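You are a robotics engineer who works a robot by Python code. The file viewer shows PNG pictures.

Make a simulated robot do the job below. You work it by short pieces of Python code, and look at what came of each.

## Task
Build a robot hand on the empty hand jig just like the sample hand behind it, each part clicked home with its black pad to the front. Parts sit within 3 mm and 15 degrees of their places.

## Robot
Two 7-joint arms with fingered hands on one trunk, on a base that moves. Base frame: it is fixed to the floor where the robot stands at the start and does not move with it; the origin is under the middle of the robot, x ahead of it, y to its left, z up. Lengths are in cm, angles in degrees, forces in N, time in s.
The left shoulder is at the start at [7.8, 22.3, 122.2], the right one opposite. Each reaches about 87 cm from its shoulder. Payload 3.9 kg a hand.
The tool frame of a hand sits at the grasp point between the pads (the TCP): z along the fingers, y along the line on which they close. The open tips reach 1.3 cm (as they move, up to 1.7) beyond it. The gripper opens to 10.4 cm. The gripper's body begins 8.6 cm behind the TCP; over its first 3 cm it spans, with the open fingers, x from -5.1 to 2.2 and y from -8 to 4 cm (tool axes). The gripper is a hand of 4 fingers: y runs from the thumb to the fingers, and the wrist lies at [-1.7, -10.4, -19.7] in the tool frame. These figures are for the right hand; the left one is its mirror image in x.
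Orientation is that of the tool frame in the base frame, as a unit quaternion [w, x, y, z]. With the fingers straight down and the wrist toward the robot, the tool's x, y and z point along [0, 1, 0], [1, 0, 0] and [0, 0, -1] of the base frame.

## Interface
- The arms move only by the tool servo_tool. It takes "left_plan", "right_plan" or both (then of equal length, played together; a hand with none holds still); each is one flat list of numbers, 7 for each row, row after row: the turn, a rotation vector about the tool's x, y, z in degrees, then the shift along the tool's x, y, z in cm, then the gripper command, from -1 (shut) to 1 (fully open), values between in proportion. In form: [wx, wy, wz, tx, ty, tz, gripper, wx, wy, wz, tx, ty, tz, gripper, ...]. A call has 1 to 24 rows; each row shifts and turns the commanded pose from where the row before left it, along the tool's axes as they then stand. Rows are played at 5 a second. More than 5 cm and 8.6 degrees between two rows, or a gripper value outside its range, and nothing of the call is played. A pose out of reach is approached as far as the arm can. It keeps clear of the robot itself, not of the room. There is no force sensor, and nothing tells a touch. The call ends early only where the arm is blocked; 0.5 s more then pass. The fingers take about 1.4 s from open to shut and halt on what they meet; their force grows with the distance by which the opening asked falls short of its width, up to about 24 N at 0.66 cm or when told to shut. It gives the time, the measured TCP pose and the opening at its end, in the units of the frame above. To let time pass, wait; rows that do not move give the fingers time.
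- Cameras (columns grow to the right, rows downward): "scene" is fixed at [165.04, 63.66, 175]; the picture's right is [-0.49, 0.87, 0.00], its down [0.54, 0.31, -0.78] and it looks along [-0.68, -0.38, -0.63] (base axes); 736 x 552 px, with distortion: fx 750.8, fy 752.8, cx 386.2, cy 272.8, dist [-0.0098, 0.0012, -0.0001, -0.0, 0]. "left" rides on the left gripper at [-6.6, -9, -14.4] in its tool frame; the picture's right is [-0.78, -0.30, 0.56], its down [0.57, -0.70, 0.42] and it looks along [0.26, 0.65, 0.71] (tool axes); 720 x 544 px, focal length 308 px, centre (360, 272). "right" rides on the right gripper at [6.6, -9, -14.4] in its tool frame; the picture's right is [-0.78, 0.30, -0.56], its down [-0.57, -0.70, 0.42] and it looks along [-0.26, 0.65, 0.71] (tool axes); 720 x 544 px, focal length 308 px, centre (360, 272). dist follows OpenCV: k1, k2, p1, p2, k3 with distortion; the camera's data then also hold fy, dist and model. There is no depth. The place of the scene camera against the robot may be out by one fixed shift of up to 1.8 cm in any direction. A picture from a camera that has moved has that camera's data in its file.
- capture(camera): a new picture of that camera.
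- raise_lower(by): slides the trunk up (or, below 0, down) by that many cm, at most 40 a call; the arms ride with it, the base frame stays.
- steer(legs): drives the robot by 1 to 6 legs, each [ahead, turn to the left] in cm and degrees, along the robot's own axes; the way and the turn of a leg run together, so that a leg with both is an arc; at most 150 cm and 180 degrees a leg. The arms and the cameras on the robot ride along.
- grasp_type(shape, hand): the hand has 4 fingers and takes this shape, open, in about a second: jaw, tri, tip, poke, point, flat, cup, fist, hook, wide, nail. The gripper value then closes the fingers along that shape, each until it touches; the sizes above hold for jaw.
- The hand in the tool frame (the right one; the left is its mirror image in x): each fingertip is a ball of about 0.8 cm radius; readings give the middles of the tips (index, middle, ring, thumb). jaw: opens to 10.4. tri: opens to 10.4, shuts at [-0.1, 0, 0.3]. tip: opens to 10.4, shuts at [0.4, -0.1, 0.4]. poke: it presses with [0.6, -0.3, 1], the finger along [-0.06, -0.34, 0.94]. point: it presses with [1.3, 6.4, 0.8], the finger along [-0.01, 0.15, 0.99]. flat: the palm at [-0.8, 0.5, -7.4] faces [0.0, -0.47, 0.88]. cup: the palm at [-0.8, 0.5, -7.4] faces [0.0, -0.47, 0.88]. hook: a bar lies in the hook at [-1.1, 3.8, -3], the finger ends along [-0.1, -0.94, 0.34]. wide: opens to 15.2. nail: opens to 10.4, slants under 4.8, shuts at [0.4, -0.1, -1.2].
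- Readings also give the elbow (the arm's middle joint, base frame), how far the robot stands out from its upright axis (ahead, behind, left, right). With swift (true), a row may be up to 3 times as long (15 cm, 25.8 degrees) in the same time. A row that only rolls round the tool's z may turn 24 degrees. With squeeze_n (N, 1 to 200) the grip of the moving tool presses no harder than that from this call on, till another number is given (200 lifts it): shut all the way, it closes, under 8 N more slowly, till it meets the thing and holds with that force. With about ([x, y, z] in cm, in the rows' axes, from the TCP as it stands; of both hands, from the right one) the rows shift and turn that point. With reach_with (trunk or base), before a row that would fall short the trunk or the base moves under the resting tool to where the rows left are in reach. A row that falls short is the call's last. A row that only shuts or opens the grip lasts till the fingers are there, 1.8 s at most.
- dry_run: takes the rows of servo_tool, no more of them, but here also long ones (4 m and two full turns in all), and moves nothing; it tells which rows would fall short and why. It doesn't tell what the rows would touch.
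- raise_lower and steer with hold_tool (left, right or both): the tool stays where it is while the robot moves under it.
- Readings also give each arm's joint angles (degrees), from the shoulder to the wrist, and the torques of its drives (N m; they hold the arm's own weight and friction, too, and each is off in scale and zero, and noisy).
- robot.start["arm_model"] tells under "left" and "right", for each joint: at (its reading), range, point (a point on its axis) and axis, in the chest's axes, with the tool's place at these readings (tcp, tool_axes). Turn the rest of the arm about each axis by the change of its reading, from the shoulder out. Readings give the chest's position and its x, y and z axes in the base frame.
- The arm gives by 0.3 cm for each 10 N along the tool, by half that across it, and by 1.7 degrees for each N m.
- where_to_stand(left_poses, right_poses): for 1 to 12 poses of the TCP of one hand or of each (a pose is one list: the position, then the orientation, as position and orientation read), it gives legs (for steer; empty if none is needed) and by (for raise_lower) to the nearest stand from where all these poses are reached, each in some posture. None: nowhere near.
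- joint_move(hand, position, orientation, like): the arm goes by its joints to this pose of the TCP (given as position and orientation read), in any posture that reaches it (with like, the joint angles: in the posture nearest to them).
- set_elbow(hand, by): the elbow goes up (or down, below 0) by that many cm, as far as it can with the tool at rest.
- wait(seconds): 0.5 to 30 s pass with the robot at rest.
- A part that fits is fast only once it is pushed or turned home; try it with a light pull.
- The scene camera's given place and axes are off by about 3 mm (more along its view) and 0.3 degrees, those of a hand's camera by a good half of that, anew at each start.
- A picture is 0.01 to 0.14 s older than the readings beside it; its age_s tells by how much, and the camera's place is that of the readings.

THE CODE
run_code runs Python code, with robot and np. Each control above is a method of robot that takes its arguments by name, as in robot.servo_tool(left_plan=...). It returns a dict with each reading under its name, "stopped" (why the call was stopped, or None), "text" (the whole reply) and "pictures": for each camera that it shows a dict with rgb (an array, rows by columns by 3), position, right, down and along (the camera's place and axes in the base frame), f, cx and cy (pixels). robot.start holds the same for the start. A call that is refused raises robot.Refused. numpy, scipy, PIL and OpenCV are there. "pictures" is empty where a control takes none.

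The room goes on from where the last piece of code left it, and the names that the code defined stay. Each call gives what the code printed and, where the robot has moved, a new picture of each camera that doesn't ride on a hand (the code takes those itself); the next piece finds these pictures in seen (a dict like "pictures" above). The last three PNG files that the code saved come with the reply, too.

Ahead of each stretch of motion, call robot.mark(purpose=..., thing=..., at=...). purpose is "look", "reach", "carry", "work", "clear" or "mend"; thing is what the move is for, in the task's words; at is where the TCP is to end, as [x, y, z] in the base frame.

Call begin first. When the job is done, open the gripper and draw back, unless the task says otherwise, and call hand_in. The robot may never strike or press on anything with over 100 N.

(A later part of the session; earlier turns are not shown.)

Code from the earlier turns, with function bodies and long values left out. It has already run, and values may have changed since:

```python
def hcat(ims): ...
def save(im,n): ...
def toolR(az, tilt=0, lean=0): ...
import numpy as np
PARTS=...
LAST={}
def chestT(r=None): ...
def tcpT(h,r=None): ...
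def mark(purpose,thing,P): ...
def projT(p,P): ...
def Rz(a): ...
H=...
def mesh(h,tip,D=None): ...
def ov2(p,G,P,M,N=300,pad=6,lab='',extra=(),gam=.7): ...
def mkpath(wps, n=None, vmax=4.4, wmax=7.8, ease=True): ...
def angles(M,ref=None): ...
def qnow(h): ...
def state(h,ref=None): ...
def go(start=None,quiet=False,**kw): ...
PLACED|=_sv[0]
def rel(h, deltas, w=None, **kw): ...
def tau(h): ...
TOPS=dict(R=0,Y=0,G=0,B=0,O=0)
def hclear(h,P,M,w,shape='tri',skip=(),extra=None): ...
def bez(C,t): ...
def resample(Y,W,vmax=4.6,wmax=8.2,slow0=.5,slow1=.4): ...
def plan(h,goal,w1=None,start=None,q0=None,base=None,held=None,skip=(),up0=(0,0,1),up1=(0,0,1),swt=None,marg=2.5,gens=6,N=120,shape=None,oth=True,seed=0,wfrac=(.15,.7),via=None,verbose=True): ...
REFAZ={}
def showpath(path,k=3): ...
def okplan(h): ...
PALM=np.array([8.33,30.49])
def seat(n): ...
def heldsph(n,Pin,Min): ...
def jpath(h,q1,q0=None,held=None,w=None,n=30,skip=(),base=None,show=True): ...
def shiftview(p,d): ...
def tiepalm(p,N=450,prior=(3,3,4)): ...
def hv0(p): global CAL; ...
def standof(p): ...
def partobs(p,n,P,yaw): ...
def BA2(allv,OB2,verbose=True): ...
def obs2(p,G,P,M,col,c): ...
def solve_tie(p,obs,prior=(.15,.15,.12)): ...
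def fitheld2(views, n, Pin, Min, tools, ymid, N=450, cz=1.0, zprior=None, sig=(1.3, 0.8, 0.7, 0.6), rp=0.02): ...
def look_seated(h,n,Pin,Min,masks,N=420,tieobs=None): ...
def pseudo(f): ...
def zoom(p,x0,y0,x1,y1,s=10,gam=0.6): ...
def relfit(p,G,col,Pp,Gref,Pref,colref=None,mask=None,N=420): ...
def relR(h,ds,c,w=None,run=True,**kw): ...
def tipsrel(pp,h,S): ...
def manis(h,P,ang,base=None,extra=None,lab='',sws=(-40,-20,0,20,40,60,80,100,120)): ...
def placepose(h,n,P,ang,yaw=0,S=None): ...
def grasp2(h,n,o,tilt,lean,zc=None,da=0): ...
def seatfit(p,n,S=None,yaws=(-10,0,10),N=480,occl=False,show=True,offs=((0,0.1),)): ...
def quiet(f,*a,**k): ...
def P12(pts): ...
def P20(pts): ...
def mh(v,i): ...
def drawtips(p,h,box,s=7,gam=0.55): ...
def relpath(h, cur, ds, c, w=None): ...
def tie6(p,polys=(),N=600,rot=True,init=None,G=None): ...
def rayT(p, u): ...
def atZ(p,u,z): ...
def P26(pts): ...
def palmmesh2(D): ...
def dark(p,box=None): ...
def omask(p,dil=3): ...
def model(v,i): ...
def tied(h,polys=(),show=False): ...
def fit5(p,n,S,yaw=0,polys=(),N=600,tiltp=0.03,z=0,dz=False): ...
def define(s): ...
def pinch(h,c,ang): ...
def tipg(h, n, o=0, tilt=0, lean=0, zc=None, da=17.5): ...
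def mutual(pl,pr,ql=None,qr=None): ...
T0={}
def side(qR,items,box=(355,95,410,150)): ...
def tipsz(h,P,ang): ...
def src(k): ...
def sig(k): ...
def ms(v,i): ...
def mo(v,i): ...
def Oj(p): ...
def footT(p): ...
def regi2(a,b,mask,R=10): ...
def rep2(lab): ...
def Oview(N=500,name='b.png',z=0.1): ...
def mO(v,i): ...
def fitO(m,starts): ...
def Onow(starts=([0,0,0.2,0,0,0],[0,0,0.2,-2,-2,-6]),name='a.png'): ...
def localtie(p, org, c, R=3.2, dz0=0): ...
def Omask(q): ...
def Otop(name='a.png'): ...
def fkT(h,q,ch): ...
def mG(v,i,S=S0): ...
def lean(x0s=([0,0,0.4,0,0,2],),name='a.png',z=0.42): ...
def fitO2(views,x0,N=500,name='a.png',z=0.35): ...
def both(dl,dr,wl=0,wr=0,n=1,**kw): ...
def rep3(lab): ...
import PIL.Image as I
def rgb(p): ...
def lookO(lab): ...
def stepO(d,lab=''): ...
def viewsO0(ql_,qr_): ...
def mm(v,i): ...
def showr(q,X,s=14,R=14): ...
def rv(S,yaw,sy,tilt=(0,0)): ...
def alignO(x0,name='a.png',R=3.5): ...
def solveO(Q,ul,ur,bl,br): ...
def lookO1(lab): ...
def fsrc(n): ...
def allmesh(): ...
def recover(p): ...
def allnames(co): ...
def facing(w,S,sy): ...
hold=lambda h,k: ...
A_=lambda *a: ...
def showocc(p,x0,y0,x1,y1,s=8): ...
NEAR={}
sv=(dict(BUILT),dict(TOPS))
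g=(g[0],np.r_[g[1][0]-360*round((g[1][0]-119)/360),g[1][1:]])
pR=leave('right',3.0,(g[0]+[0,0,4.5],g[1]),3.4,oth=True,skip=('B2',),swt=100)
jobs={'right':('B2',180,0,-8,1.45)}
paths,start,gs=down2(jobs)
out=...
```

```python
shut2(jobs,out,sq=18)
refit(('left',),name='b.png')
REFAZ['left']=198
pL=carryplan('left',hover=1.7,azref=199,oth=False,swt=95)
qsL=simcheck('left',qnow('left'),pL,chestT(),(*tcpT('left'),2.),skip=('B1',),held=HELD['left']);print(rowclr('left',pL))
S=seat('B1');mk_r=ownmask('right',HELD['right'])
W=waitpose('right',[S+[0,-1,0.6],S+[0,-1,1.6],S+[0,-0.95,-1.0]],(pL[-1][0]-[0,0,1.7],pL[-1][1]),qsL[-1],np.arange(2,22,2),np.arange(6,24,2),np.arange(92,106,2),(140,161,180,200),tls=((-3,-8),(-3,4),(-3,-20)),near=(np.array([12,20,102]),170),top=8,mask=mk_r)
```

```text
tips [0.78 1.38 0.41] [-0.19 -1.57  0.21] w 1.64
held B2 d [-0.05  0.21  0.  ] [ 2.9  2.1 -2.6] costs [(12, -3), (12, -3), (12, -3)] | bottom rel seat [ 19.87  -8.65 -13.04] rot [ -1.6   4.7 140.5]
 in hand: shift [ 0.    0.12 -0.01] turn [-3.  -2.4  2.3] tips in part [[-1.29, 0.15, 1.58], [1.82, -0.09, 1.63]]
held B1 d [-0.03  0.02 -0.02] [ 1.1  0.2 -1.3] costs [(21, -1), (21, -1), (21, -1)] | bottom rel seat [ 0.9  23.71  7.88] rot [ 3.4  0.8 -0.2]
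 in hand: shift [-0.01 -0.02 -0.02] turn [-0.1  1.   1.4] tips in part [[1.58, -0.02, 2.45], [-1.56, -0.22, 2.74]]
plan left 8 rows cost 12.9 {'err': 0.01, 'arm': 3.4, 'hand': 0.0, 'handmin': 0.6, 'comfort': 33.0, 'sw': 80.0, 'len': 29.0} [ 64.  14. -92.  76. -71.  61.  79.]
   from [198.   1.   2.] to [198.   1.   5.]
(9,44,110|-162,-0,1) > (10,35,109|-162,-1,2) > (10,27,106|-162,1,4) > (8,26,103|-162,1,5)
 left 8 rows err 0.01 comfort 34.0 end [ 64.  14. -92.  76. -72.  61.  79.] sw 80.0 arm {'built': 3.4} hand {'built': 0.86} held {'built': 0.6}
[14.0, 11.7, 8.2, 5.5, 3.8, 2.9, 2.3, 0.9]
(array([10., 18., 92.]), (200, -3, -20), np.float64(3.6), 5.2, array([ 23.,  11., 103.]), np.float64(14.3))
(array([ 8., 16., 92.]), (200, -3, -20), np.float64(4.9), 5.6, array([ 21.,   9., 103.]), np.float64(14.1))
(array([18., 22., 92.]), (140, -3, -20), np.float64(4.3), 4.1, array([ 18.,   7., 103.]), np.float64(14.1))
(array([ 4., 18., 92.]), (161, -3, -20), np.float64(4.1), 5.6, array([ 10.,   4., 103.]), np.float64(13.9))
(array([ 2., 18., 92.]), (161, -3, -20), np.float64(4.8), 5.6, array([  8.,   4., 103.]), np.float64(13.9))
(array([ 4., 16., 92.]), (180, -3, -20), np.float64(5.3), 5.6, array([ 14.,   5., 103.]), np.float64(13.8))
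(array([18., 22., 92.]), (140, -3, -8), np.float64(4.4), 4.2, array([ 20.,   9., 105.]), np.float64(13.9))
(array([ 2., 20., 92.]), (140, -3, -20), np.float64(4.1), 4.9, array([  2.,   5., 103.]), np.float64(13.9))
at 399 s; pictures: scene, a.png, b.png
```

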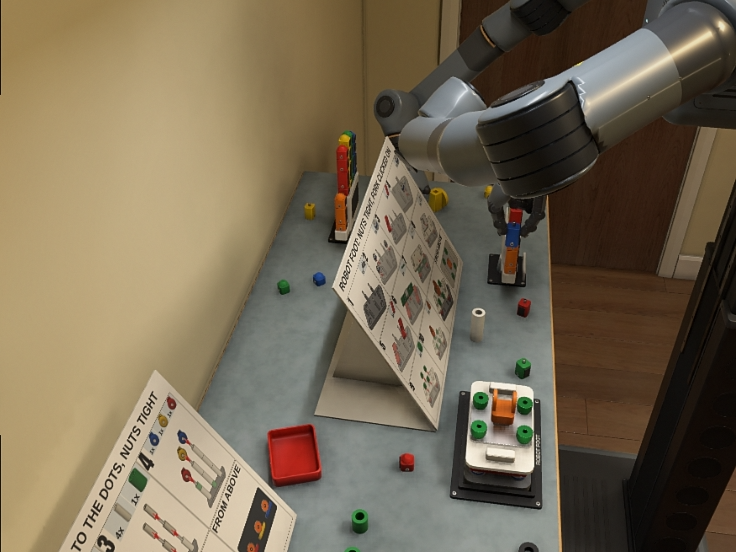

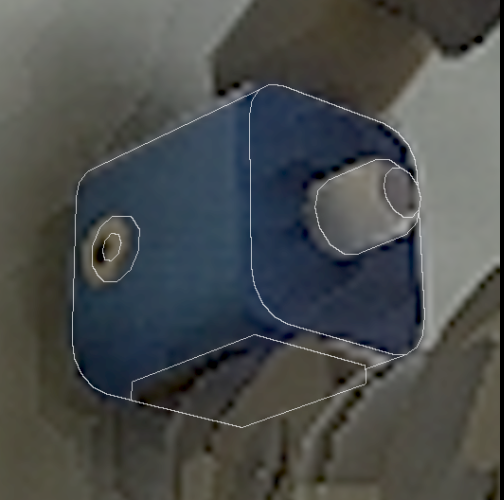

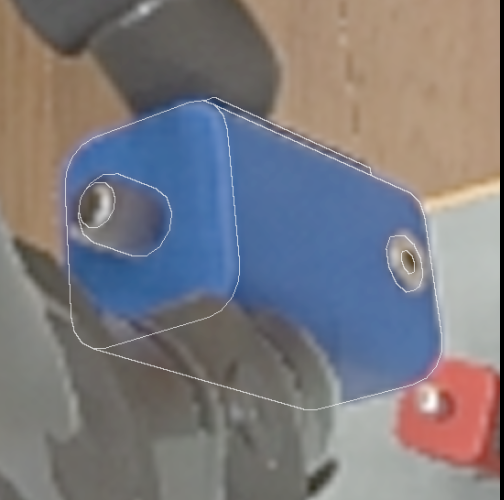

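```python
W=waitpose('right',[S+[0,-1,0.6],S+[0,-1,1.9],S+[0,-0.95,-1.0]],(pL[-1][0]-[0,0,1.7],pL[-1][1]),qsL[-1],[9,11,13],[15,16,17],[92.5,93.5,95],(190,200),tls=((-3,-10),),top=6,mask=mk_r)
wl=max(W,key=lambda w:min(w[3],5)+0.5*w[6]+0.1*w[1][0]);print(wl)
REFAZ['right']=119;n,Pin,Min=HELD['right']
pR=leave('right',2.0,(wl[1],np.array(wl[2],float)),2.0,w0=2.0,held=heldsph(n,Pin,Min),skip=(n,),oth=False,swt=100);pR=[(P,M,0) for P,M,w in pR];showpath(pR,2)
qsR=simcheck('right',qnow('right'),pR,chestT(),(*tcpT('right'),2.),skip=('B2',),held=HELD['right'])
sL=state('left',198);gL=(pL[-1][0],angles(pL[-1][1],198))
pL2=mkpath([(sL[0],sL[1],0),(A_(9,38,108.5),(sL[1]+gL[1])/2,0),(A_(8.6,29,107.3),gL[1],0),(gL[0]+[0,-0.2,2.4],gL[1],0),(gL[0],gL[1],0)],n=len(pR))
simcheck('left',qnow('left'),pL2,chestT(),(*tcpT('left'),2.),skip=('B1',),held=HELD['left']);print(rowclr('left',pL2));d=mutual(pL2,pR)
```

```text
(array([11. , 16. , 92.5]), (200, -3, -10), np.float64(3.6), 6.2, array([ 23.,  11., 105.]), np.float64(13.4))
(array([11. , 16. , 92.5]), (190, -3, -10), np.float64(3.9), 6.2, array([ 22.,   9., 105.]), np.float64(13.0))
(array([13. , 17. , 92.5]), (200, -3, -10), np.float64(3.9), 5.8, array([ 25.,  12., 105.]), np.float64(13.0))
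(array([ 9. , 15. , 93.5]), (190, -3, -10), np.float64(4.0), 7.2, array([ 20.,   8., 106.]), np.float64(12.8))
(array([11. , 15. , 93.5]), (200, -3, -10), np.float64(4.1), 7.2, array([ 23.,  10., 106.]), np.float64(12.7))
(array([13. , 16. , 92.5]), (200, -3, -10), np.float64(4.7), 6.2, array([ 25.,  11., 105.]), np.float64(12.7))
(np.float64(12.67383546765157), array([13. , 16. , 92.5]), (200, -3, -10), np.float64(4.7), 6.2, array([ 25.,  11., 105.]), np.float64(12.7))
plan right 12 rows cost 16.4 {'err': 0.01, 'arm': 3.1, 'hand': 0.64, 'handmin': 2.08, 'comfort': 37.0, 'sw': 110.0, 'len': 17.0} [  54.   52. -101.   75.  -79.   78.    6.]
(29,18,89|119,-3,-7) > (24,18,91|129,-4,-9) > (20,17,92|144,-4,-9) > (17,16,93|160,-3,-10) > (15,16,93|176,-3,-10) > (13,16,93|-169,-3,-10) > (13,16,92|-160,-3,-10)
 right 13 rows err 0.01 comfort 37.0 end [  54.   52. -101.   75.  -79.   78.    6.] sw 110.0 arm {'table': 5.6, 'tubes': 3.1} hand {'table': 1.21} held {'table': 1.9, 'tubes': 3.7}
 left 13 rows err 0.01 comfort 34.0 end [ 63.  14. -92.  76. -72.  62.  79.] sw 80.0 arm {'built': 3.4} hand {'built': 0.86} held {'built': 0.6}
[13.6, 12.2, 10.7, 8.8, 7.0, 5.5, 4.5, 3.9, 3.6, 3.1, 2.7, 1.4, 0.9]
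arms apart: min 6.8 at row 12 end 6.8
at 399 s; pictures: none, as the robot has not moved
```

```python
if dry2(left=pL2,right=pR):
    mark('carry',label('B1'),gL[0]-[0,0,1.7]);go(left=pL2,right=pR)
    cur=locate('left',use=(0,1))
    n,Pin,Min=HELD['left'];P,M=cur
    qr_=tieall('right',held=HELD['right'],skip='B');settie('right',qr_)
    save(hcat([qr_['tile'],ov2(bare(qr_),mesh(H[n]),P+M@Pin,M@Min,N=700,pad=30,gam=0.6,extra=[(mesh(1.6),BUILT['B0'][0],Rz(181),(0,255,255))])]),'b.png')
```

```text
dry: every row is in reach |  | 
left P[  8.45  26.46 102.72] ang[-161.9    0.5    5.7] w1.6 sw79 q[ 63.  14. -91.  76. -73.  62.  79.] zc146.0 {'built': 3.4} err[0.13 0.01 0.02] [-0.2 -0.1  0.1]
right P[13.08 16.46 92.68] ang[-160.3   -3.1  -10. ] w1.43 sw110 q[  54.   51. -102.   76.  -78.   78.    6.] zc146.0 {} err[0.08 0.46 0.18] [-0.1  0.1 -0.3]
track B1 [[-3.5, 0.3], [0.0, -0.3]] -> [0.03 0.11 0.01] [ 5.3 -0.6  1.1] foot moved [0.05 0.33 0.02]
tie [-0.01  0.05 -0.  ] [-0.1 -0.3  0. ] sd [0.05 0.02 0.08] {'jbl': [0.2, -0.2], 'jbr': [-0.1, 0.2], 'O3': [-0.2, 0.2], 'R1': [-0.1, -0.2], 'Y1': [0.9, 0.3], 'G1': [-0.4, -0.5]} tool [  8.47  26.41 102.72]
 foot [ 0.12 -0.38  1.74] rot [-5.5  0.2  1.2]
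Traceback (most recent call last):
  File "code412", line 5, in <module>
    qr_=tieall('right',held=HELD['right'],skip='B');settie('right',qr_)
cv2.error: OpenCV(4.12.0) /io/opencv/modules/imgproc/src/drawing.cpp:1912: error: (-215:Assertion failed) radius >= 0 && thickness <= MAX_THICKNESS && 0 <= shift && shift <= XY_SHIFT in function 'circle'
at 403 s; pictures: scene, a.png
```

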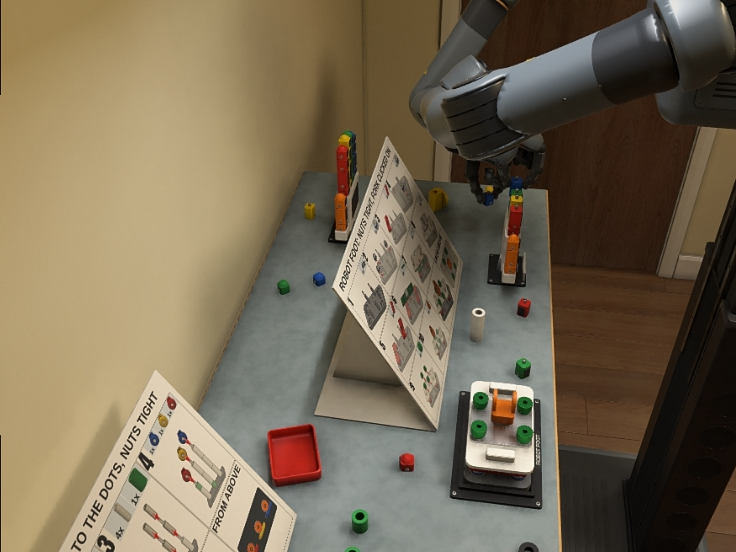

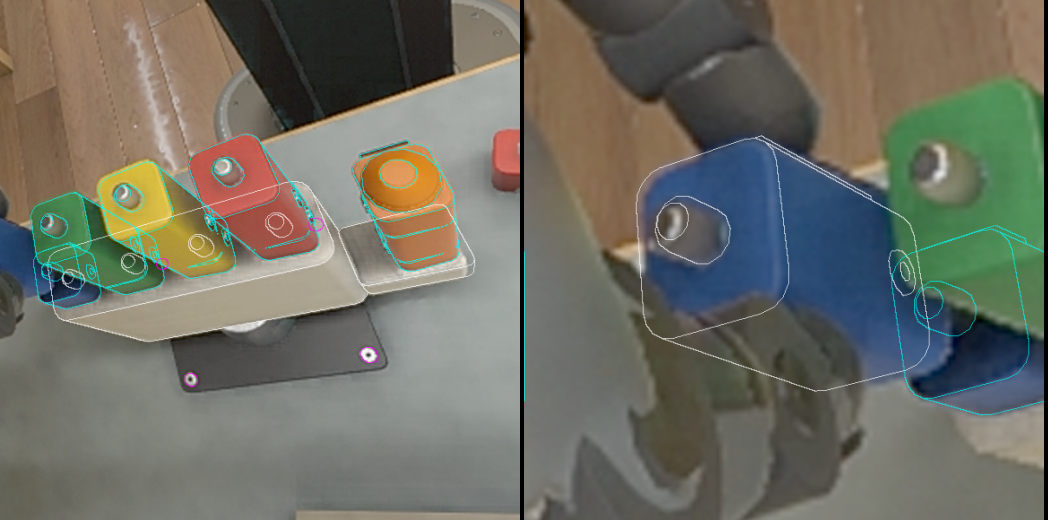

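```python
define('''
def sphmask(p,C,r):
    m=np.zeros(p['rgb'].shape[:2],np.uint8)
    for c,k in zip(C,r):
        z=(T2B(c)-p['position'])@p['along']
        if z<1.0: continue
        u=projT(p,c);rr=k*p['f']/z
        if np.abs(u).max()<4000: cv2.circle(m,(int(round(u[0]*8)),int(round(u[1]*8))),int(rr*8),1,-1,8,3)
    q=dict(p);q['occ']=np.maximum(m.astype(float),p.get('occ',0));return q
''')
cur=locate('left',use=(1,))
n,Pin,Min=HELD['left'];P,M=cur
qr_=tieall('right',held=HELD['right'],skip='B');settie('right',qr_)
save(hcat([qr_['tile'],ov2(bare(qr_),mesh(H[n]),P+M@Pin,M@Min,N=700,pad=30,gam=0.6,extra=[(mesh(1.6),BUILT['B0'][0],Rz(181),(0,255,255))])]),'b.png')
```

```text
track B1 [[0.0, -0.3]] -> [ 0.01 -0.    0.  ] [0.1 0.1 0. ] foot moved [ 0.01 -0.    0.  ]
tie [-0.01  0.05  0.  ] [-0.  -0.3 -0. ] sd [0.05 0.02 0.08] {'jbl': [0.2, -0.1], 'jbr': [-0.1, 0.2], 'O3': [-0.2, 0.2], 'R1': [-0.0, -0.2], 'Y1': [0.9, 0.3], 'G1': [-0.4, -0.4]} tool [  8.47  26.41 102.72]
 foot [ 0.16 -0.05  1.72] rot [-0.3 -0.5  0.1]
tie [ 0.12  0.04 -0.08] [-0.  -0.  -0.1] sd [0.17 0.19 0.14] {'palm': [-0.0, 0.0]} tool [13.16 16.46 92.63]
at 403 s; pictures: a.png, b.png
```

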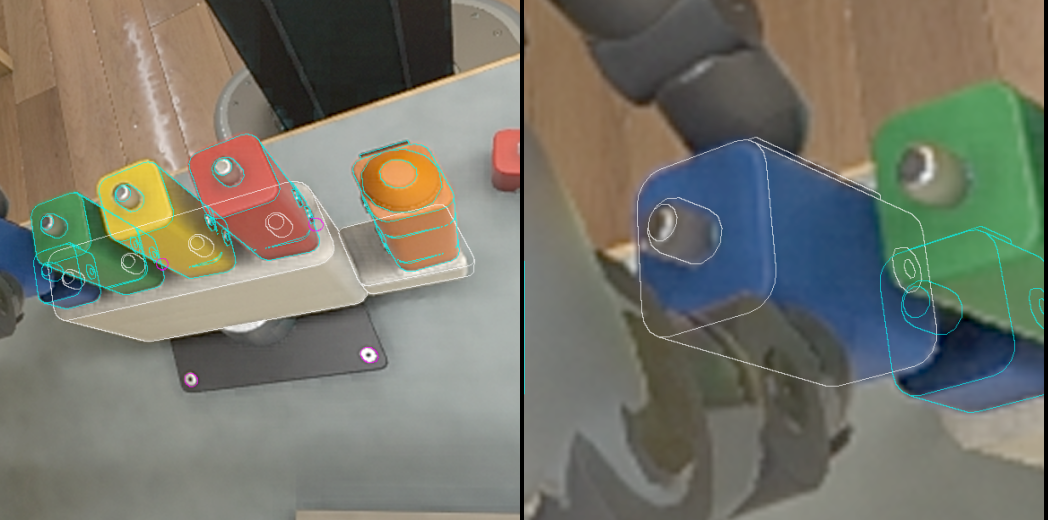

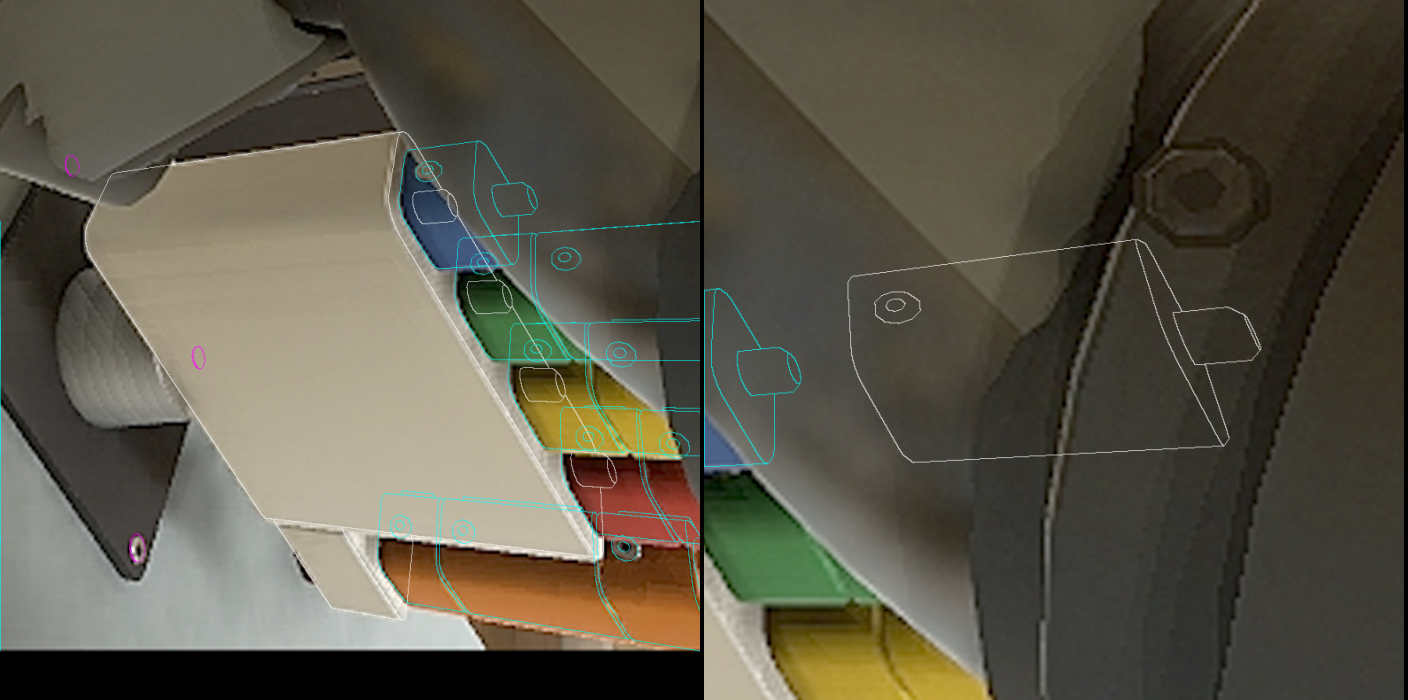

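```python
define('''
def ownmask(h,held=None):
    pg=np.array([(0,280),(35,290),(130,240),(255,192),(280,192),(335,228),(375,278),(392,315),(418,345),(418,385),(388,405),(305,425),(228,360),(205,388),(165,452),(115,485),(100,544),(0,544)])
    if h=='right': pg=pg*[-1,1]+[720,0]
    m=np.zeros((544,720),np.uint8);cv2.fillPoly(m,[pg.astype(np.int32)],1);return cv2.dilate(m,np.ones((17,17),np.uint8))
''')
mk_r=ownmask('right');mk_l=ownmask('left')
W=waitpose('right',[S+[0,-1,0.6],S+[0,-1,1.9],S+[0,-0.95,-1.0]],(cur[0]-[0,0,1.7],cur[1]),qnow('left'),np.arange(0,22,2),np.arange(8,24,1.5),np.arange(92,108,1.5),(160,180,200,220,240),tls=((-3,-10),(-3,5),(-15,-10),(10,-10),(-3,-25)),near=(tcpT('right')[0],200),top=12,mask=mk_r)
```

```text
(array([ 6., 17., 92.]), (200, -3, -25), np.float64(4.3), 5.6, array([ 19.,   9., 102.]), np.float64(15.1))
(array([10., 17., 92.]), (220, -3, -25), np.float64(3.8), 5.6, array([ 25.,  14., 102.]), np.float64(14.7))
(array([ 6. , 17. , 93.5]), (200, -3, -25), np.float64(4.1), 6.8, array([ 19.,   9., 103.]), np.float64(14.7))
(array([ 4. , 18.5, 92. ]), (180, -3, -25), np.float64(3.8), 5.6, array([ 14.,   7., 102.]), np.float64(15.1))
(array([ 8., 17., 92.]), (200, -3, -25), np.float64(4.8), 5.6, array([ 21.,   9., 102.]), np.float64(14.3))
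(array([ 4. , 18.5, 93.5]), (180, -3, -25), np.float64(3.6), 6.1, array([ 14.,   7., 103.]), np.float64(14.7))
(array([ 6., 17., 95.]), (200, -3, -25), np.float64(4.1), 6.8, array([ 19.,   9., 105.]), np.float64(14.2))
(array([ 8. , 17. , 93.5]), (200, -3, -25), np.float64(4.5), 6.8, array([ 21.,   9., 103.]), np.float64(14.0))
(array([ 2., 20., 92.]), (160, -3, -25), np.float64(4.0), 5.5, array([  7.,   5., 102.]), np.float64(14.8))
(array([12., 17., 92.]), (220, -3, -25), np.float64(5.2), 5.6, array([ 27.,  14., 102.]), np.float64(13.7))
(array([ 8. , 15.5, 92. ]), (200, -3, -25), np.float64(6.2), 5.6, array([ 21.,   8., 102.]), np.float64(13.6))
(array([ 4., 17., 92.]), (180, -3, -25), np.float64(5.2), 5.6, array([ 14.,   5., 102.]), np.float64(14.1))
at 403 s; pictures: none, as the robot has not moved
```

```python
pL=overpath('left',cur,z=1.0,yaw=0,k=3)
sR=state('right',200);pR=mkpath([(sR[0],sR[1],0),(A_(8.5,16.3,93.5),A_(203,-3,-25),0)],n=3)
simcheck('right',qnow('right'),pR,chestT(),(*tcpT('right'),2.),skip=('B2',),held=HELD['right']);d=mutual(pL,pR)
if d.min()>3.5:
    go(start={'left':cur},left=pL,right=pR,quiet=True)
    cur=locate('left',use=(1,),z=True);n,Pin,Min=HELD['left'];P,M=cur
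    qr_=tieall('right',held=HELD['right'],skip='B');settie('right',qr_)
    save(hcat([qr_['tile'],ov2(bare(qr_),mesh(H[n]),P+M@Pin,M@Min,N=700,pad=30,gam=0.6,extra=[(mesh(1.6),BUILT['B0'][0],Rz(181),(0,255,255))])]),'b.png')
```

```text
right 3 rows err 0.01 comfort 37.0 end [  49.   59. -100.   81.  -73.   77.  -10.] sw 111.0 arm {} hand {} held {'table': 5.8}
arms apart: min 6.7 at row 0 end 6.9
track B1 [[0.1, -0.3]] -> [ 0.01 -0.01  0.  ] [0.1 0.1 0. ] foot moved [ 0.01 -0.    0.  ]
tie [ 0.02  0.04 -0.05] [-0.1 -0.2  0. ] sd [0.05 0.02 0.08] {'jbl': [0.2, -0.2], 'jbr': [-0.2, 0.2], 'O3': [-0.1, 0.3], 'R1': [-0.2, -0.3], 'Y1': [0.6, 0.2], 'G1': [-0.6, -0.5]} tool [  8.41  26.36 101.89]
 foot [ 0.07 -0.07  0.89] rot [0.1 0.1 0.2]
 foot at z 0.8930692889081655 is off [ 0.08 -0.04] | part edge [ 0.06 -0.04] 6.3 10 parent edge [ 0.05 -0.07] 5.6 11 per cm of z [0.36 0.6 ]
tie [ 0.36 -0.32  0.03] [ 0.3 -0.3  0. ] sd [0.19 0.25 0.15] {'G1': [1.8, -1.7], 'palm': [-0.4, 0.3]} tool [ 8.71 15.8  93.61]
at 404 s; pictures: scene, a.png, b.png
```

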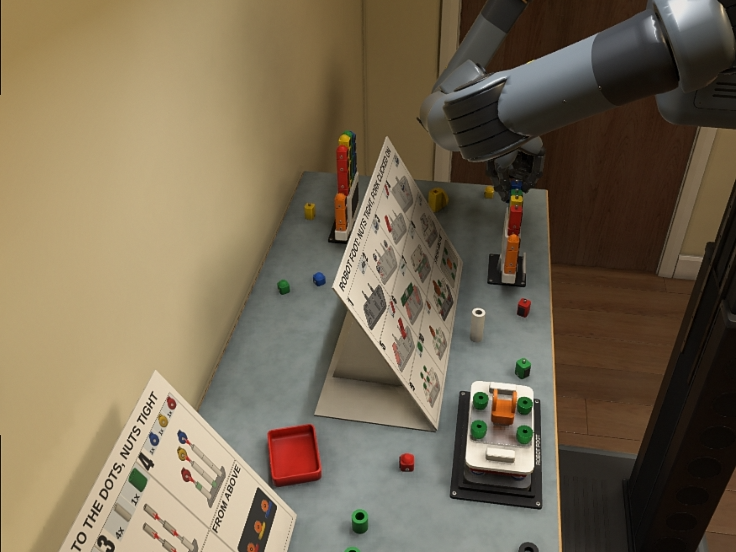

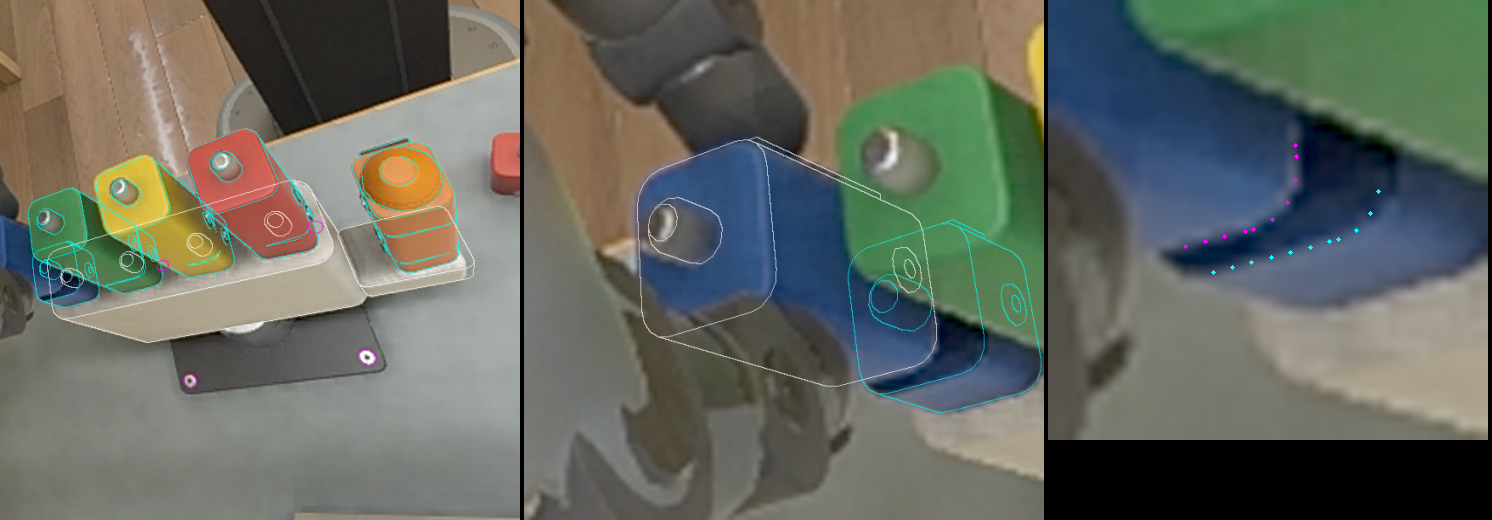

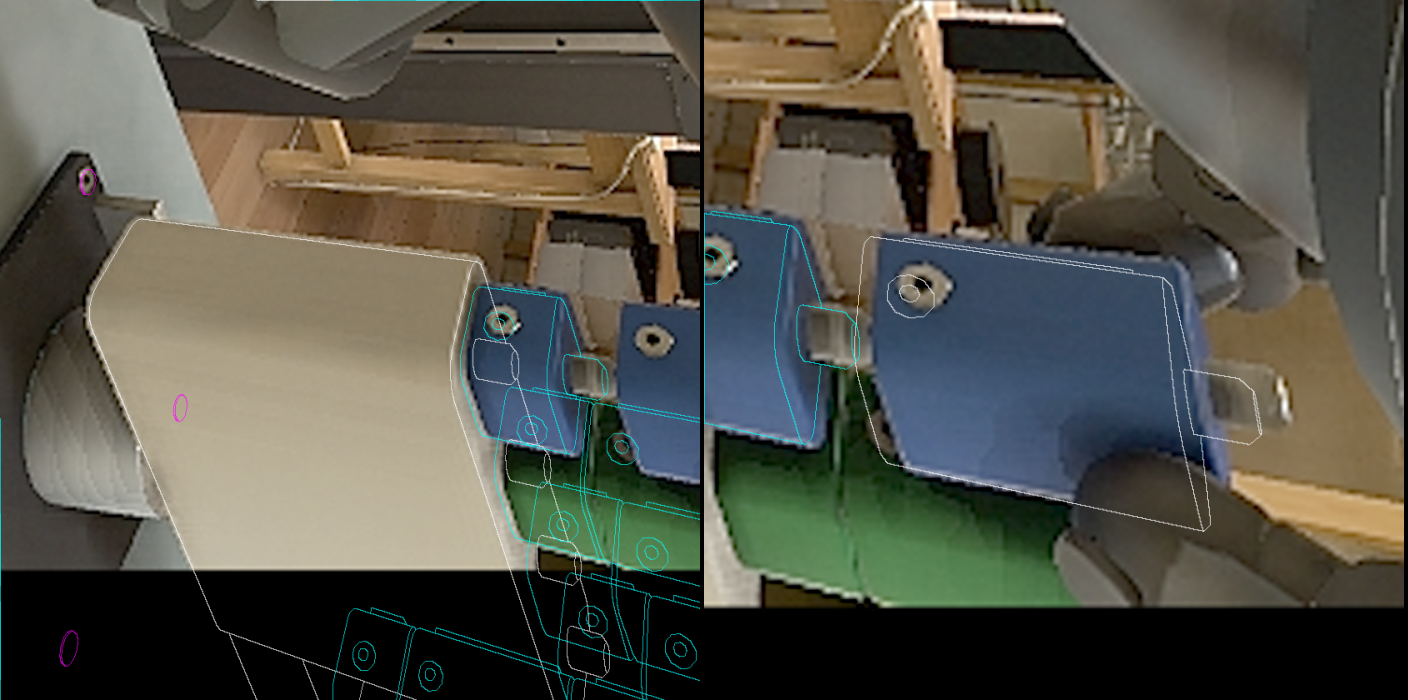

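```python
define('''
def fuse(h,cur,cam2,off,z):
    # own camera: the foot lies on the ray through (off, z); second camera: rivet against the parent's rivet
    n,Pin,Min=HELD[h];P,M=cur;S=seat(n);Mp=M@Min@Rz(180);q=tied(cam2);Sp,yp=BUILT[parent(n)];sy=np.sign(camT(q)[1]-S[1]);c=S+[off[0],off[1],z]
    e0=projT(q,rivX(Sp,Rz(yp),sy)).ravel();u0,k0=findriv(q,e0,4);e1=projT(q,rivX(c,Mp,sy)).ravel()+u0-e0;u1,k1=findriv(q,e1,5);d,b1,b2=basis(QT[h],c)
    f=lambda x:np.r_[(projT(q,rivX(c+x,Mp,sy)).ravel()+u0-e0-u1)/0.3,x@b1/0.04,x@b2/0.04,x@d/0.3]
    s=least_squares(f,np.zeros(3));print('fused foot',(c+s.x-S).round(2),'q',round(k0),round(k1),'res',s.fun.round(1));TILES.append(cv2.resize(rivtile(q,[u0,u1],[e0,e1]),(420,420)));return c+s.x-S
''')
TILES.clear();foot=fuse('left',cur,'right',(0.08,-0.04),0.89);save(hcat(TILES),'a.png')
```

```text
fused foot [ 0.02 -0.07  0.97] q 37 35 res [-0.6  0.8  0.9  2.2 -0.1]
at 404 s; pictures: a.png
```

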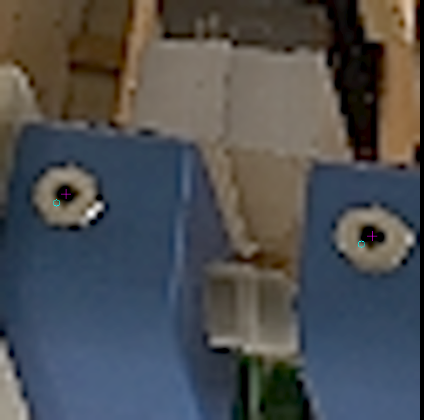

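```python
F=enter('left',(0.04,-0.05,0.97),zend=0.36);g=gapof('left','B1','enter',cam='right',g0=0.4,yaw=0);save(hcat(TILES),'a.png')
```

```text
enter F [ 0.3  0.7 -0.3] tcp [-0.13  0.03 -0.65] w 1.6 [0.0, -1.64, 0.2]
enter r gap (0.34, 0.1) q 34 31 parent off [ 0.7 -2.5] F [ 0.3  0.7 -0.3] tcp [-0.13  0.03 -0.65] w 1.6
at 405 s; pictures: scene, a.png
```

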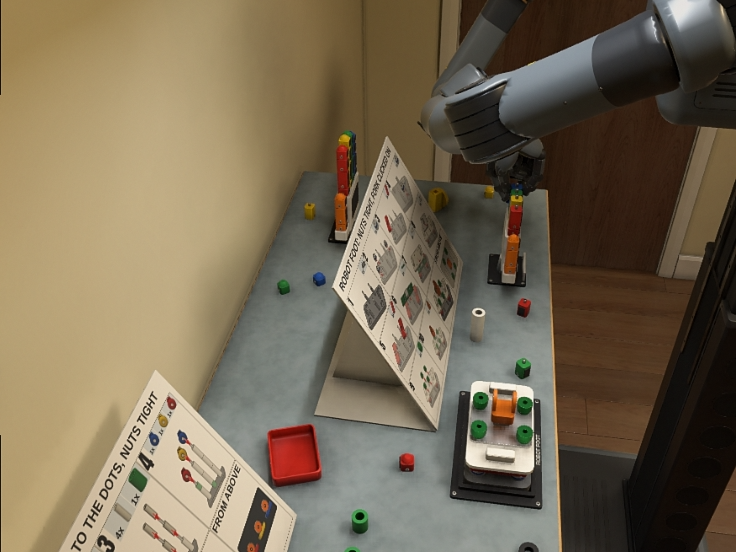

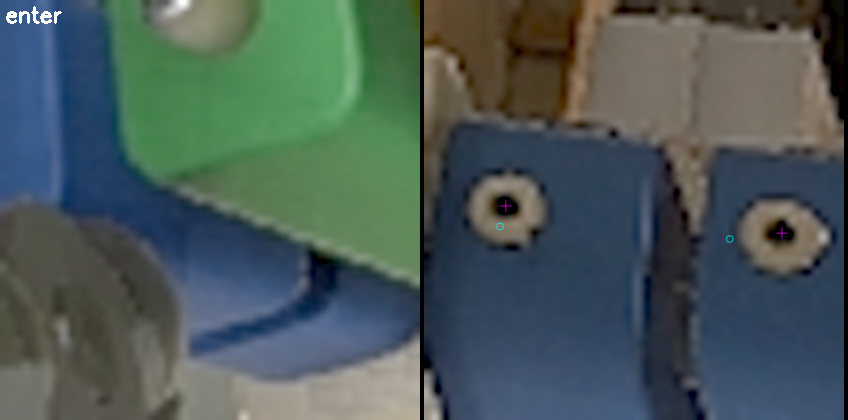

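```python
TILES.clear();F=home('left',0.34,k=26,cam='right',riv=0)
if F[2]<-7: letgo('left',0.,cam='right',riv=0)
save(hcat(TILES),'a.png')
```

```text
press r gap (0.02, 0.05) q 33 36 parent off [ 0.1 -2.1] F [-0.2 -0.9 -4.7] tcp [-0.1   0.18 -1.  ] w 1.65
more r gap (0.04, 0.06) q 38 40 parent off [-0.1 -2.1] F [-0.4 -3.  -8.7] tcp [-0.1   0.16 -1.03] w 1.65
open r gap (0.04, 0.05) q 34 35 parent off [-0.7 -4.1] F [-0.1  0.6  0.1] tcp [-0.16  0.03 -1.32] w 3.48
at 408 s; pictures: scene, a.png
```

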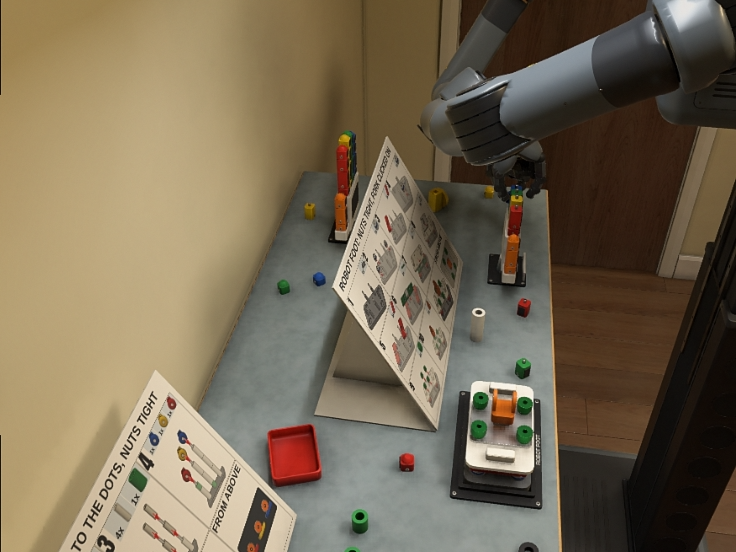

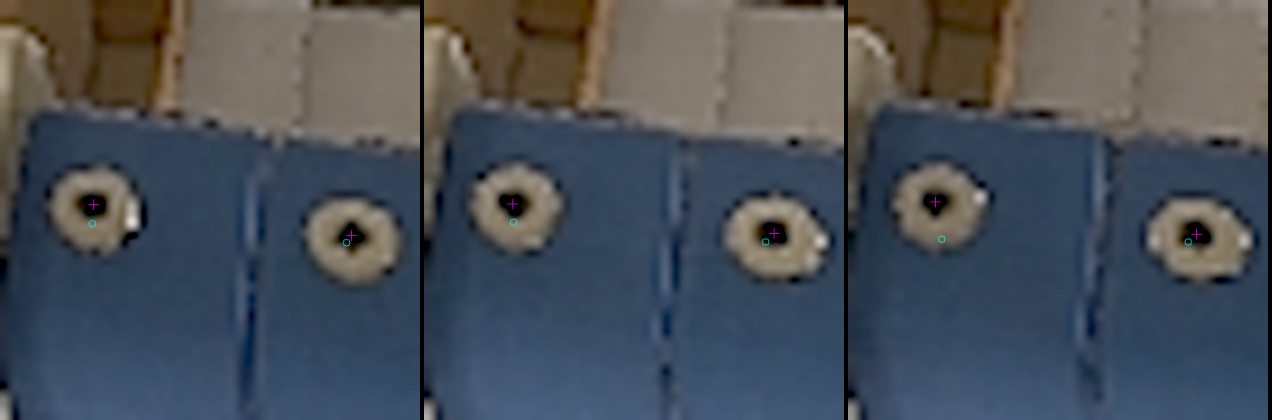

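```python
TILES.clear();q0_=tied('right');Sb=BUILT['B1'][0]
mark('work',label('B1'),tcpT('left')[0]+[0,0,0.6])
rel('left',[(0.05,0.08,0.15,2.6)]);rel('left',[(0,0,0,0)],squeeze_n=2);rel('left',[(0,0,0,0)]*2);print(LAST['left_gripper_width'],LAST['left_fingertips'][0],LAST['left_fingertips'][3])
T0['left']=tau('left');gapof('left','B1','pinch',cam='right',yaw=0)
rel('left',[(0,0,0.2),(0,0,0.45)]);gapof('left','B1','pull',cam='right',yaw=0);q1_=tied('right')
print('knuckle against palm',studdz(bare(q0_),bare(q1_),BUILT['B0'][0]+[0,-1,0.6],[np.r_[PALM[0]-1.2,25.6,96.2],BUILT['G0'][0]+[0.96,0,1.6]],r=0.45),LAST['left_gripper_width'])
u=projT(q1_,Sb).ravel().astype(int);save(hcat(TILES+[zoom(q1_,u[0]-45,u[1]-25,u[0]+75,min(543,u[1]+60),s=6)]),'a.png')
```

```text
2.02 [-0.82, 1.62, 0.44] [-0.03, -1.81, 0.28]
pinch r gap (0.03, 0.04) q 30 33 parent off [-0.6 -4. ] F [0. 0. 0.] tcp [-0.04  0.19 -1.09] w 2.02
pull r gap (0.04, 0.06) q 37 38 parent off [-0.6 -4.1] F [-0.2 -0.3  2.6] tcp [ 0.09  0.18 -0.65] w 2.01
knuckle against palm (-0.01, 0.0) 2.01
at 411 s; pictures: scene, a.png
```

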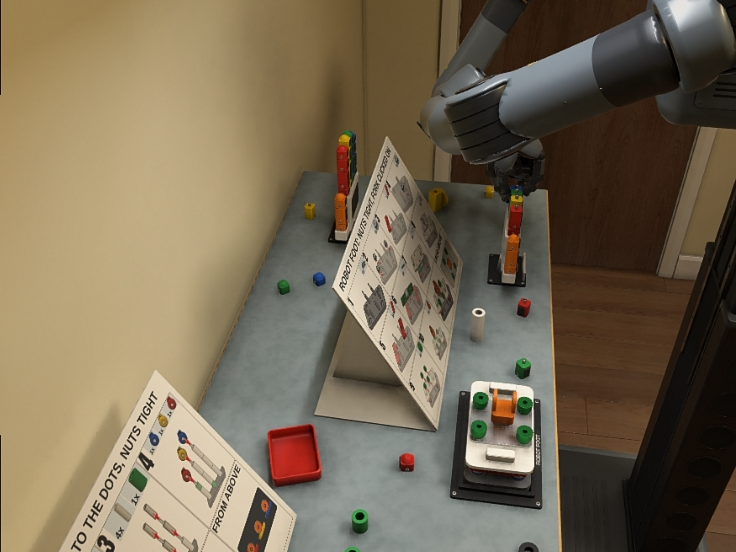

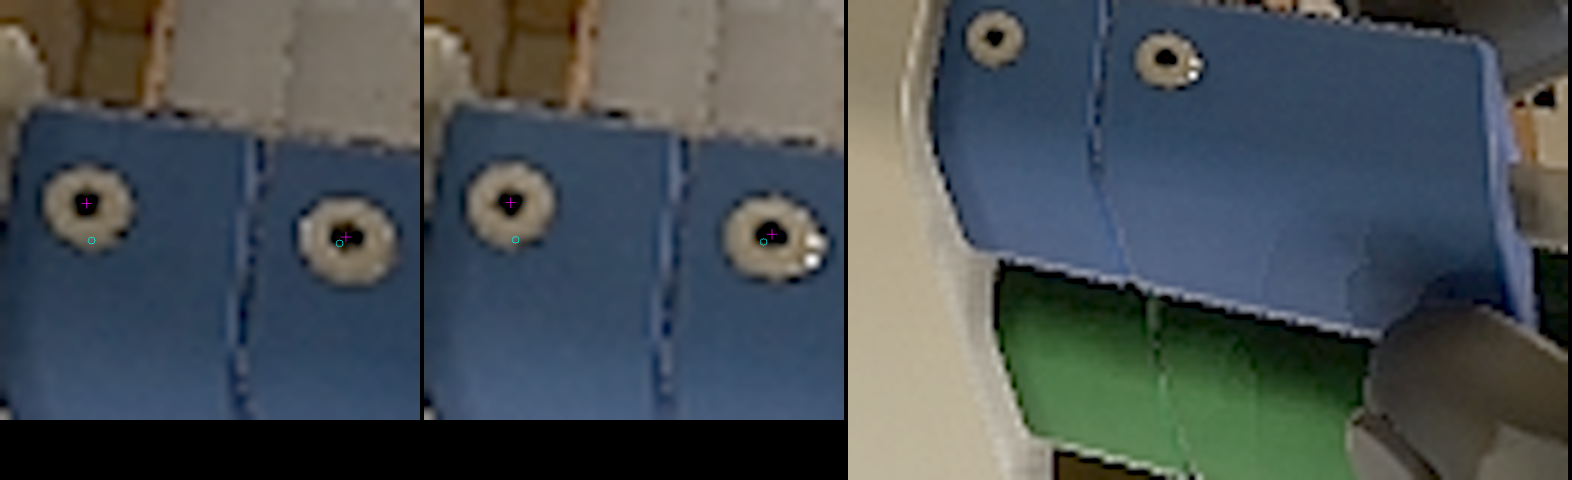

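```python
mark('clear',label('B1'),tcpT('left')[0]+[0,0,4])
rel('left',[(0,0,0,3.4)]);rel('left',[(0,0,0.9,3.4)],squeeze_n=18)
refit(('right',))
REFAZ['left']=198;REFAZ['right']=203
gG=tipg('left','G2',0,-5,0);gG=(gG[0],np.r_[gG[1][0]-360*round((gG[1][0]-150)/360),gG[1][1:]]);print(gG)
pL=leave('left',3.5,(gG[0]+[0,0,4.5],gG[1]),3.3,oth=False,skip=('G2',),swt=80);showpath(pL,2)
simcheck('left',qnow('left'),list(pL)+[(gG[0],toolR(*gG[1]),3.1)],chestT(),(*tcpT('left'),3.4),skip=('G2',));print(rowclr('left',pL))
pR=carryplan('right',hover=1.8,azref=341,oth=False,swt=115)
qsR=simcheck('right',qnow('right'),pR,chestT(),(*tcpT('right'),2.),skip=('B2',),held=HELD['right']);print(rowclr('right',pR))
a,b=pad2(pL,pR);d=mutual(a,b);print(d.round(0))
```

```text
held B2 d [ 0.08 -0.02 -0.01] [ 0.1 -0.7  3.9] costs [(21, 4), (21, 4), (21, 4)] | bottom rel seat [ -0.2  -10.62  -9.98] rot [   2.6   20.6 -137.6]
 in hand: shift [ 0.07 -0.   -0.01] turn [ 0.5  0.4 -3.9] tips in part [[-1.28, 0.15, 1.57], [1.7, -0.06, 1.54]]
(array([ 5.02, 57.2 , 87.08]), array([148.8 ,  -4.73,  -1.63]))
plan left 10 rows cost 17.7 {'err': 0.01, 'arm': 5.3, 'hand': 0.31, 'handmin': 2.42, 'comfort': 37.0, 'sw': 99.0, 'len': 36.0} [  57.   37. -109.   86.  -90.   78.   34.]
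(8,26,106|-162,0,5) > (8,32,106|-166,-2,5) > (7,40,104|-178,-5,6) > (6,48,100|169,-5,5) > (5,54,95|156,-5,1) > (5,57,92|149,-5,-2)
 left 13 rows err 0.01 comfort 37.0 end [  52.   32. -110.   76.  -91.   76.   30.] sw 99.0 arm {'table': 3.5, 'card': 3.4, 'foot': 5.2, 'tubes': 4.3, 'built': 4.3} hand {'table': 0.7, 'built': 0.54} held 
[0.8, 2.0, 2.6, 2.5, 2.6, 3.4, 5.3, 6.8, 8.9, 11.0, 11.8, 11.6]
plan right 19 rows cost 25.1 {'err': 0.02, 'arm': 2.5, 'hand': 0.0, 'handmin': 0.92, 'comfort': 11.0, 'sw': 111.0, 'len': 17.0} [  88.   28. -124.  133. -142.   96.  -28.]
   from [203.  -3. -25.] to [341.  -5.  -9.]
(8,16,94|-153,-3,-24) > (9,17,97|-138,-3,-23) > (9,18,99|-122,-4,-21) > (9,19,101|-107,-4,-19) > (9,20,102|-91,-4,-17) > (9,21,103|-75,-4,-15) > (9,22,104|-59,-4,-13) > (9,23,105|-43,-5,-12) > (8,25,105|-27,-5,-10) > (8,26,105|-19,-5,-9)
 right 19 rows err 0.01 comfort 11.0 end [  88.   28. -124.  133. -142.   96.  -28.] sw 111.0 arm {'built': 2.5, 'self': 3.8} hand {'built': 2.04} held {'built': 1.1}
[7.4, 6.9, 6.3, 5.8, 5.2, 4.5, 3.9, 3.4, 3.1, 2.8, 2.7, 2.4, 2.3, 2.2, 2.1, 2.1, 2.2, 2.3, 2.0]
arms apart: min 4.3 at row 3 end 12.7
[ 7.  5.  4.  4.  5.  6.  6.  6.  7.  9.  9.  8.  8.  8.  9. 10. 11. 12. 13.]
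at 413 s; pictures: scene, a.png
```

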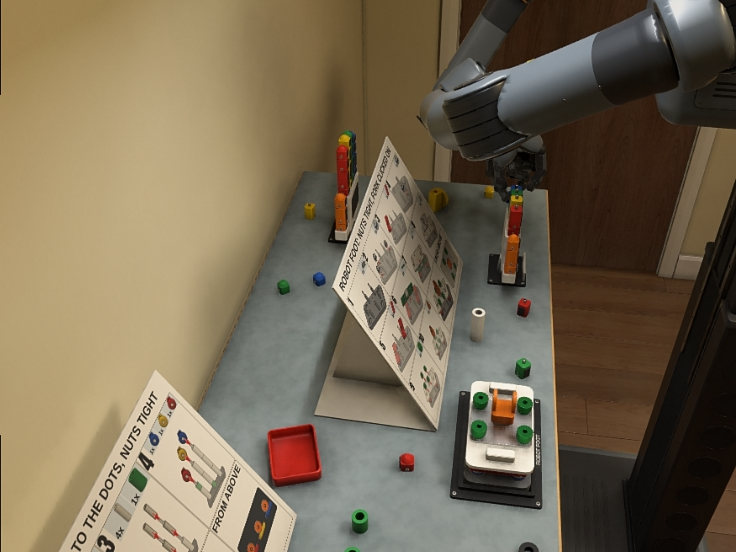

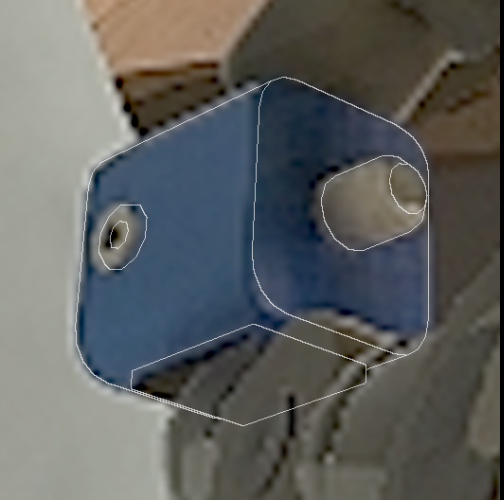

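```python
if d.min()>3.5 and dry2(left=a,right=b):
    mark('carry',label('B2'),b[-1][0]-[0,0,1.8]);go(left=a,right=b)
    cur=locate('right',use=(0,1))
    p,v,ts=see('left','G2');save(hcat(ts),'b.png')
```

```text
dry: every row is in reach |  | 
left P[ 4.86 57.62 91.56] ang[148.9  -4.8  -1.3] w3.29 sw99 q[  56.   38. -109.   87.  -90.   78.   34.] zc145.9 {'card': 5.5, 'tubes': 6.0} err[-0.16  0.42 -0.02] [-0.2  0.3  0.1]
right P[  8.36  26.58 105.1 ] ang[-18.8  -5.7  -9.2] w1.43 sw112 q[  89.   27. -124.  133. -140.   96.  -27.] zc145.9 {'built': 5.1, 'self': 4.0} err[ 0.31  0.24 -0.09] [-0.2 -0.2 -0.1]
track B2 [[-0.1, 0.0], [0.5, -1.0]] -> [-0.03 -0.01  0.01] [-1.  -1.2  1.7] foot moved [-0.   -0.03  0.01]
tie [-0.12  0.12 -0.11] [-0.1 -0.1 -0.2] sd [0.06 0.04 0.1 ] {'jfl': [0.0, 0.0], 'O3': [0.2, -0.3], 'R1': [-0.2, 0.1], 'Y1': [-0.4, 0.3], 'G1': [0.5, -0.1]} tool [  8.19  26.64 105.02]
 foot [0.16 0.32 1.63] rot [0.6 1.  1.5]
G2 [  5.39  57.45 130.72   2.75] dev 0.0 68.2
at 417 s; pictures: scene, a.png, b.png
```

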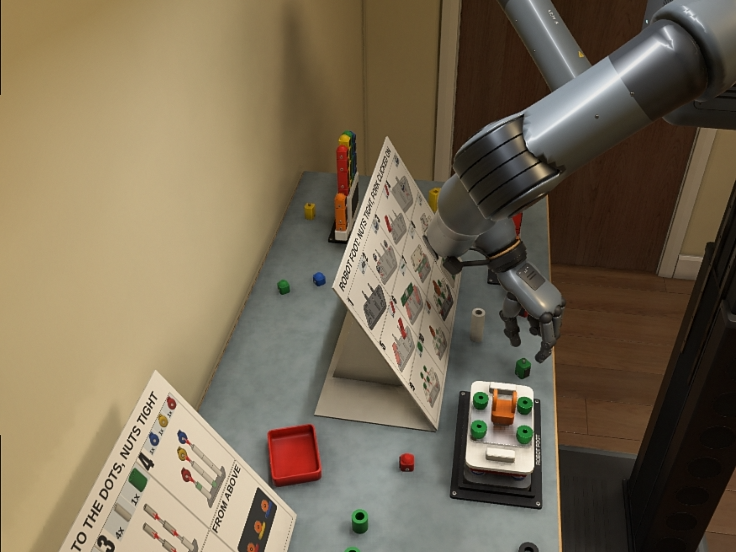

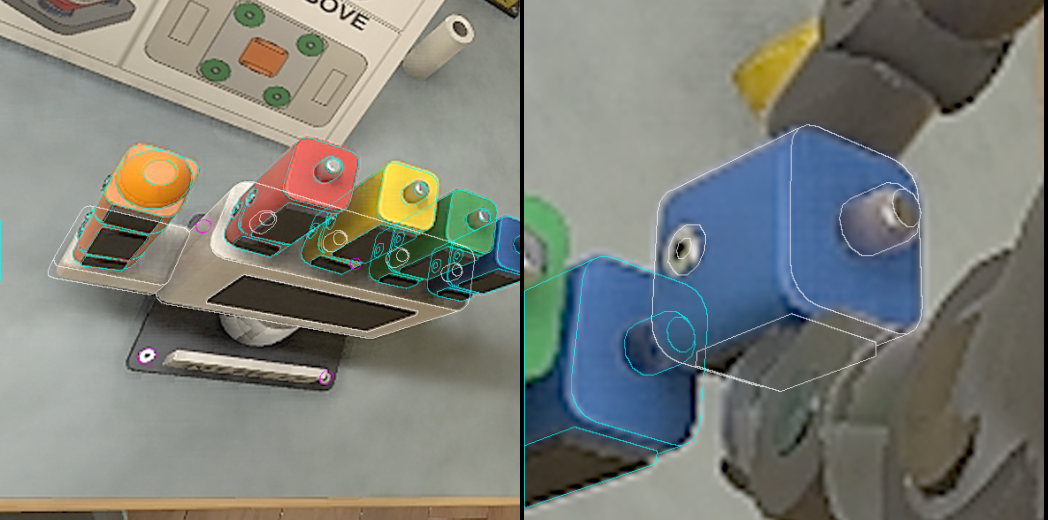

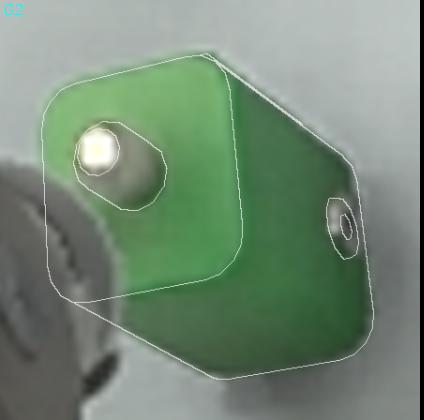

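```python
jobs={'left':('G2',0,-5,0,None)};paths,start,gs=down2(jobs)
pR=overpath('right',cur,z=0.92,yaw=0,k=len(paths['left']))
go(start={'left':start['left'],'right':cur},left=paths['left'],right=pR,quiet=True)
out=check2(jobs);I.open('a.png').save('b.png')
cur=locate('right',use=(0,1),z=True)
```

```text
G2 [  5.39  57.45 130.52   2.75] dev 0.0 63.7
 left 4 rows err 0.01 comfort 38.0 end [  52.   32. -109.   76.  -91.   76.   30.] sw 99.0 arm {'table': 3.5, 'card': 3.3, 'foot': 5.1, 'tubes': 4.3} hand {'table': 0.7} held 
G2 [  5.28  57.44 130.91   2.75] dev 0.0 110.6
left grip error in tool [0.07 0.39 0.02] T [-0.37  0.14  0.01] yaw 0.4
track B2 [[0.3, 0.0], [0.4, -0.9]] -> [-0.03  0.01  0.01] [-0.  -0.9  1.2] foot moved [-0.01  0.01  0.01]
tie [-0.04  0.11 -0.12] [-0.  -0.1 -0.2] sd [0.06 0.04 0.09] {'jfl': [0.1, 0.1], 'O3': [0.3, -0.2], 'R1': [-0.1, 0.1], 'Y1': [-0.2, 0.4], 'G1': [0.6, -0.1], 'palm': [-2.2, -0.3]} tool [  7.78  26.38 104.35]
 foot [-0.21 -0.01  0.97] rot [-0.8  0.2 -0.8]
 foot at z 0.9662790558787577 is off [-0.32 -0.1 ] | part edge [-0.03 -0.14] 1.6 17 parent edge [ 0.08 -0.05] 1.3 23 per cm of z [-0.51  0.84]
at 419 s; pictures: scene, b.png, a.png
```

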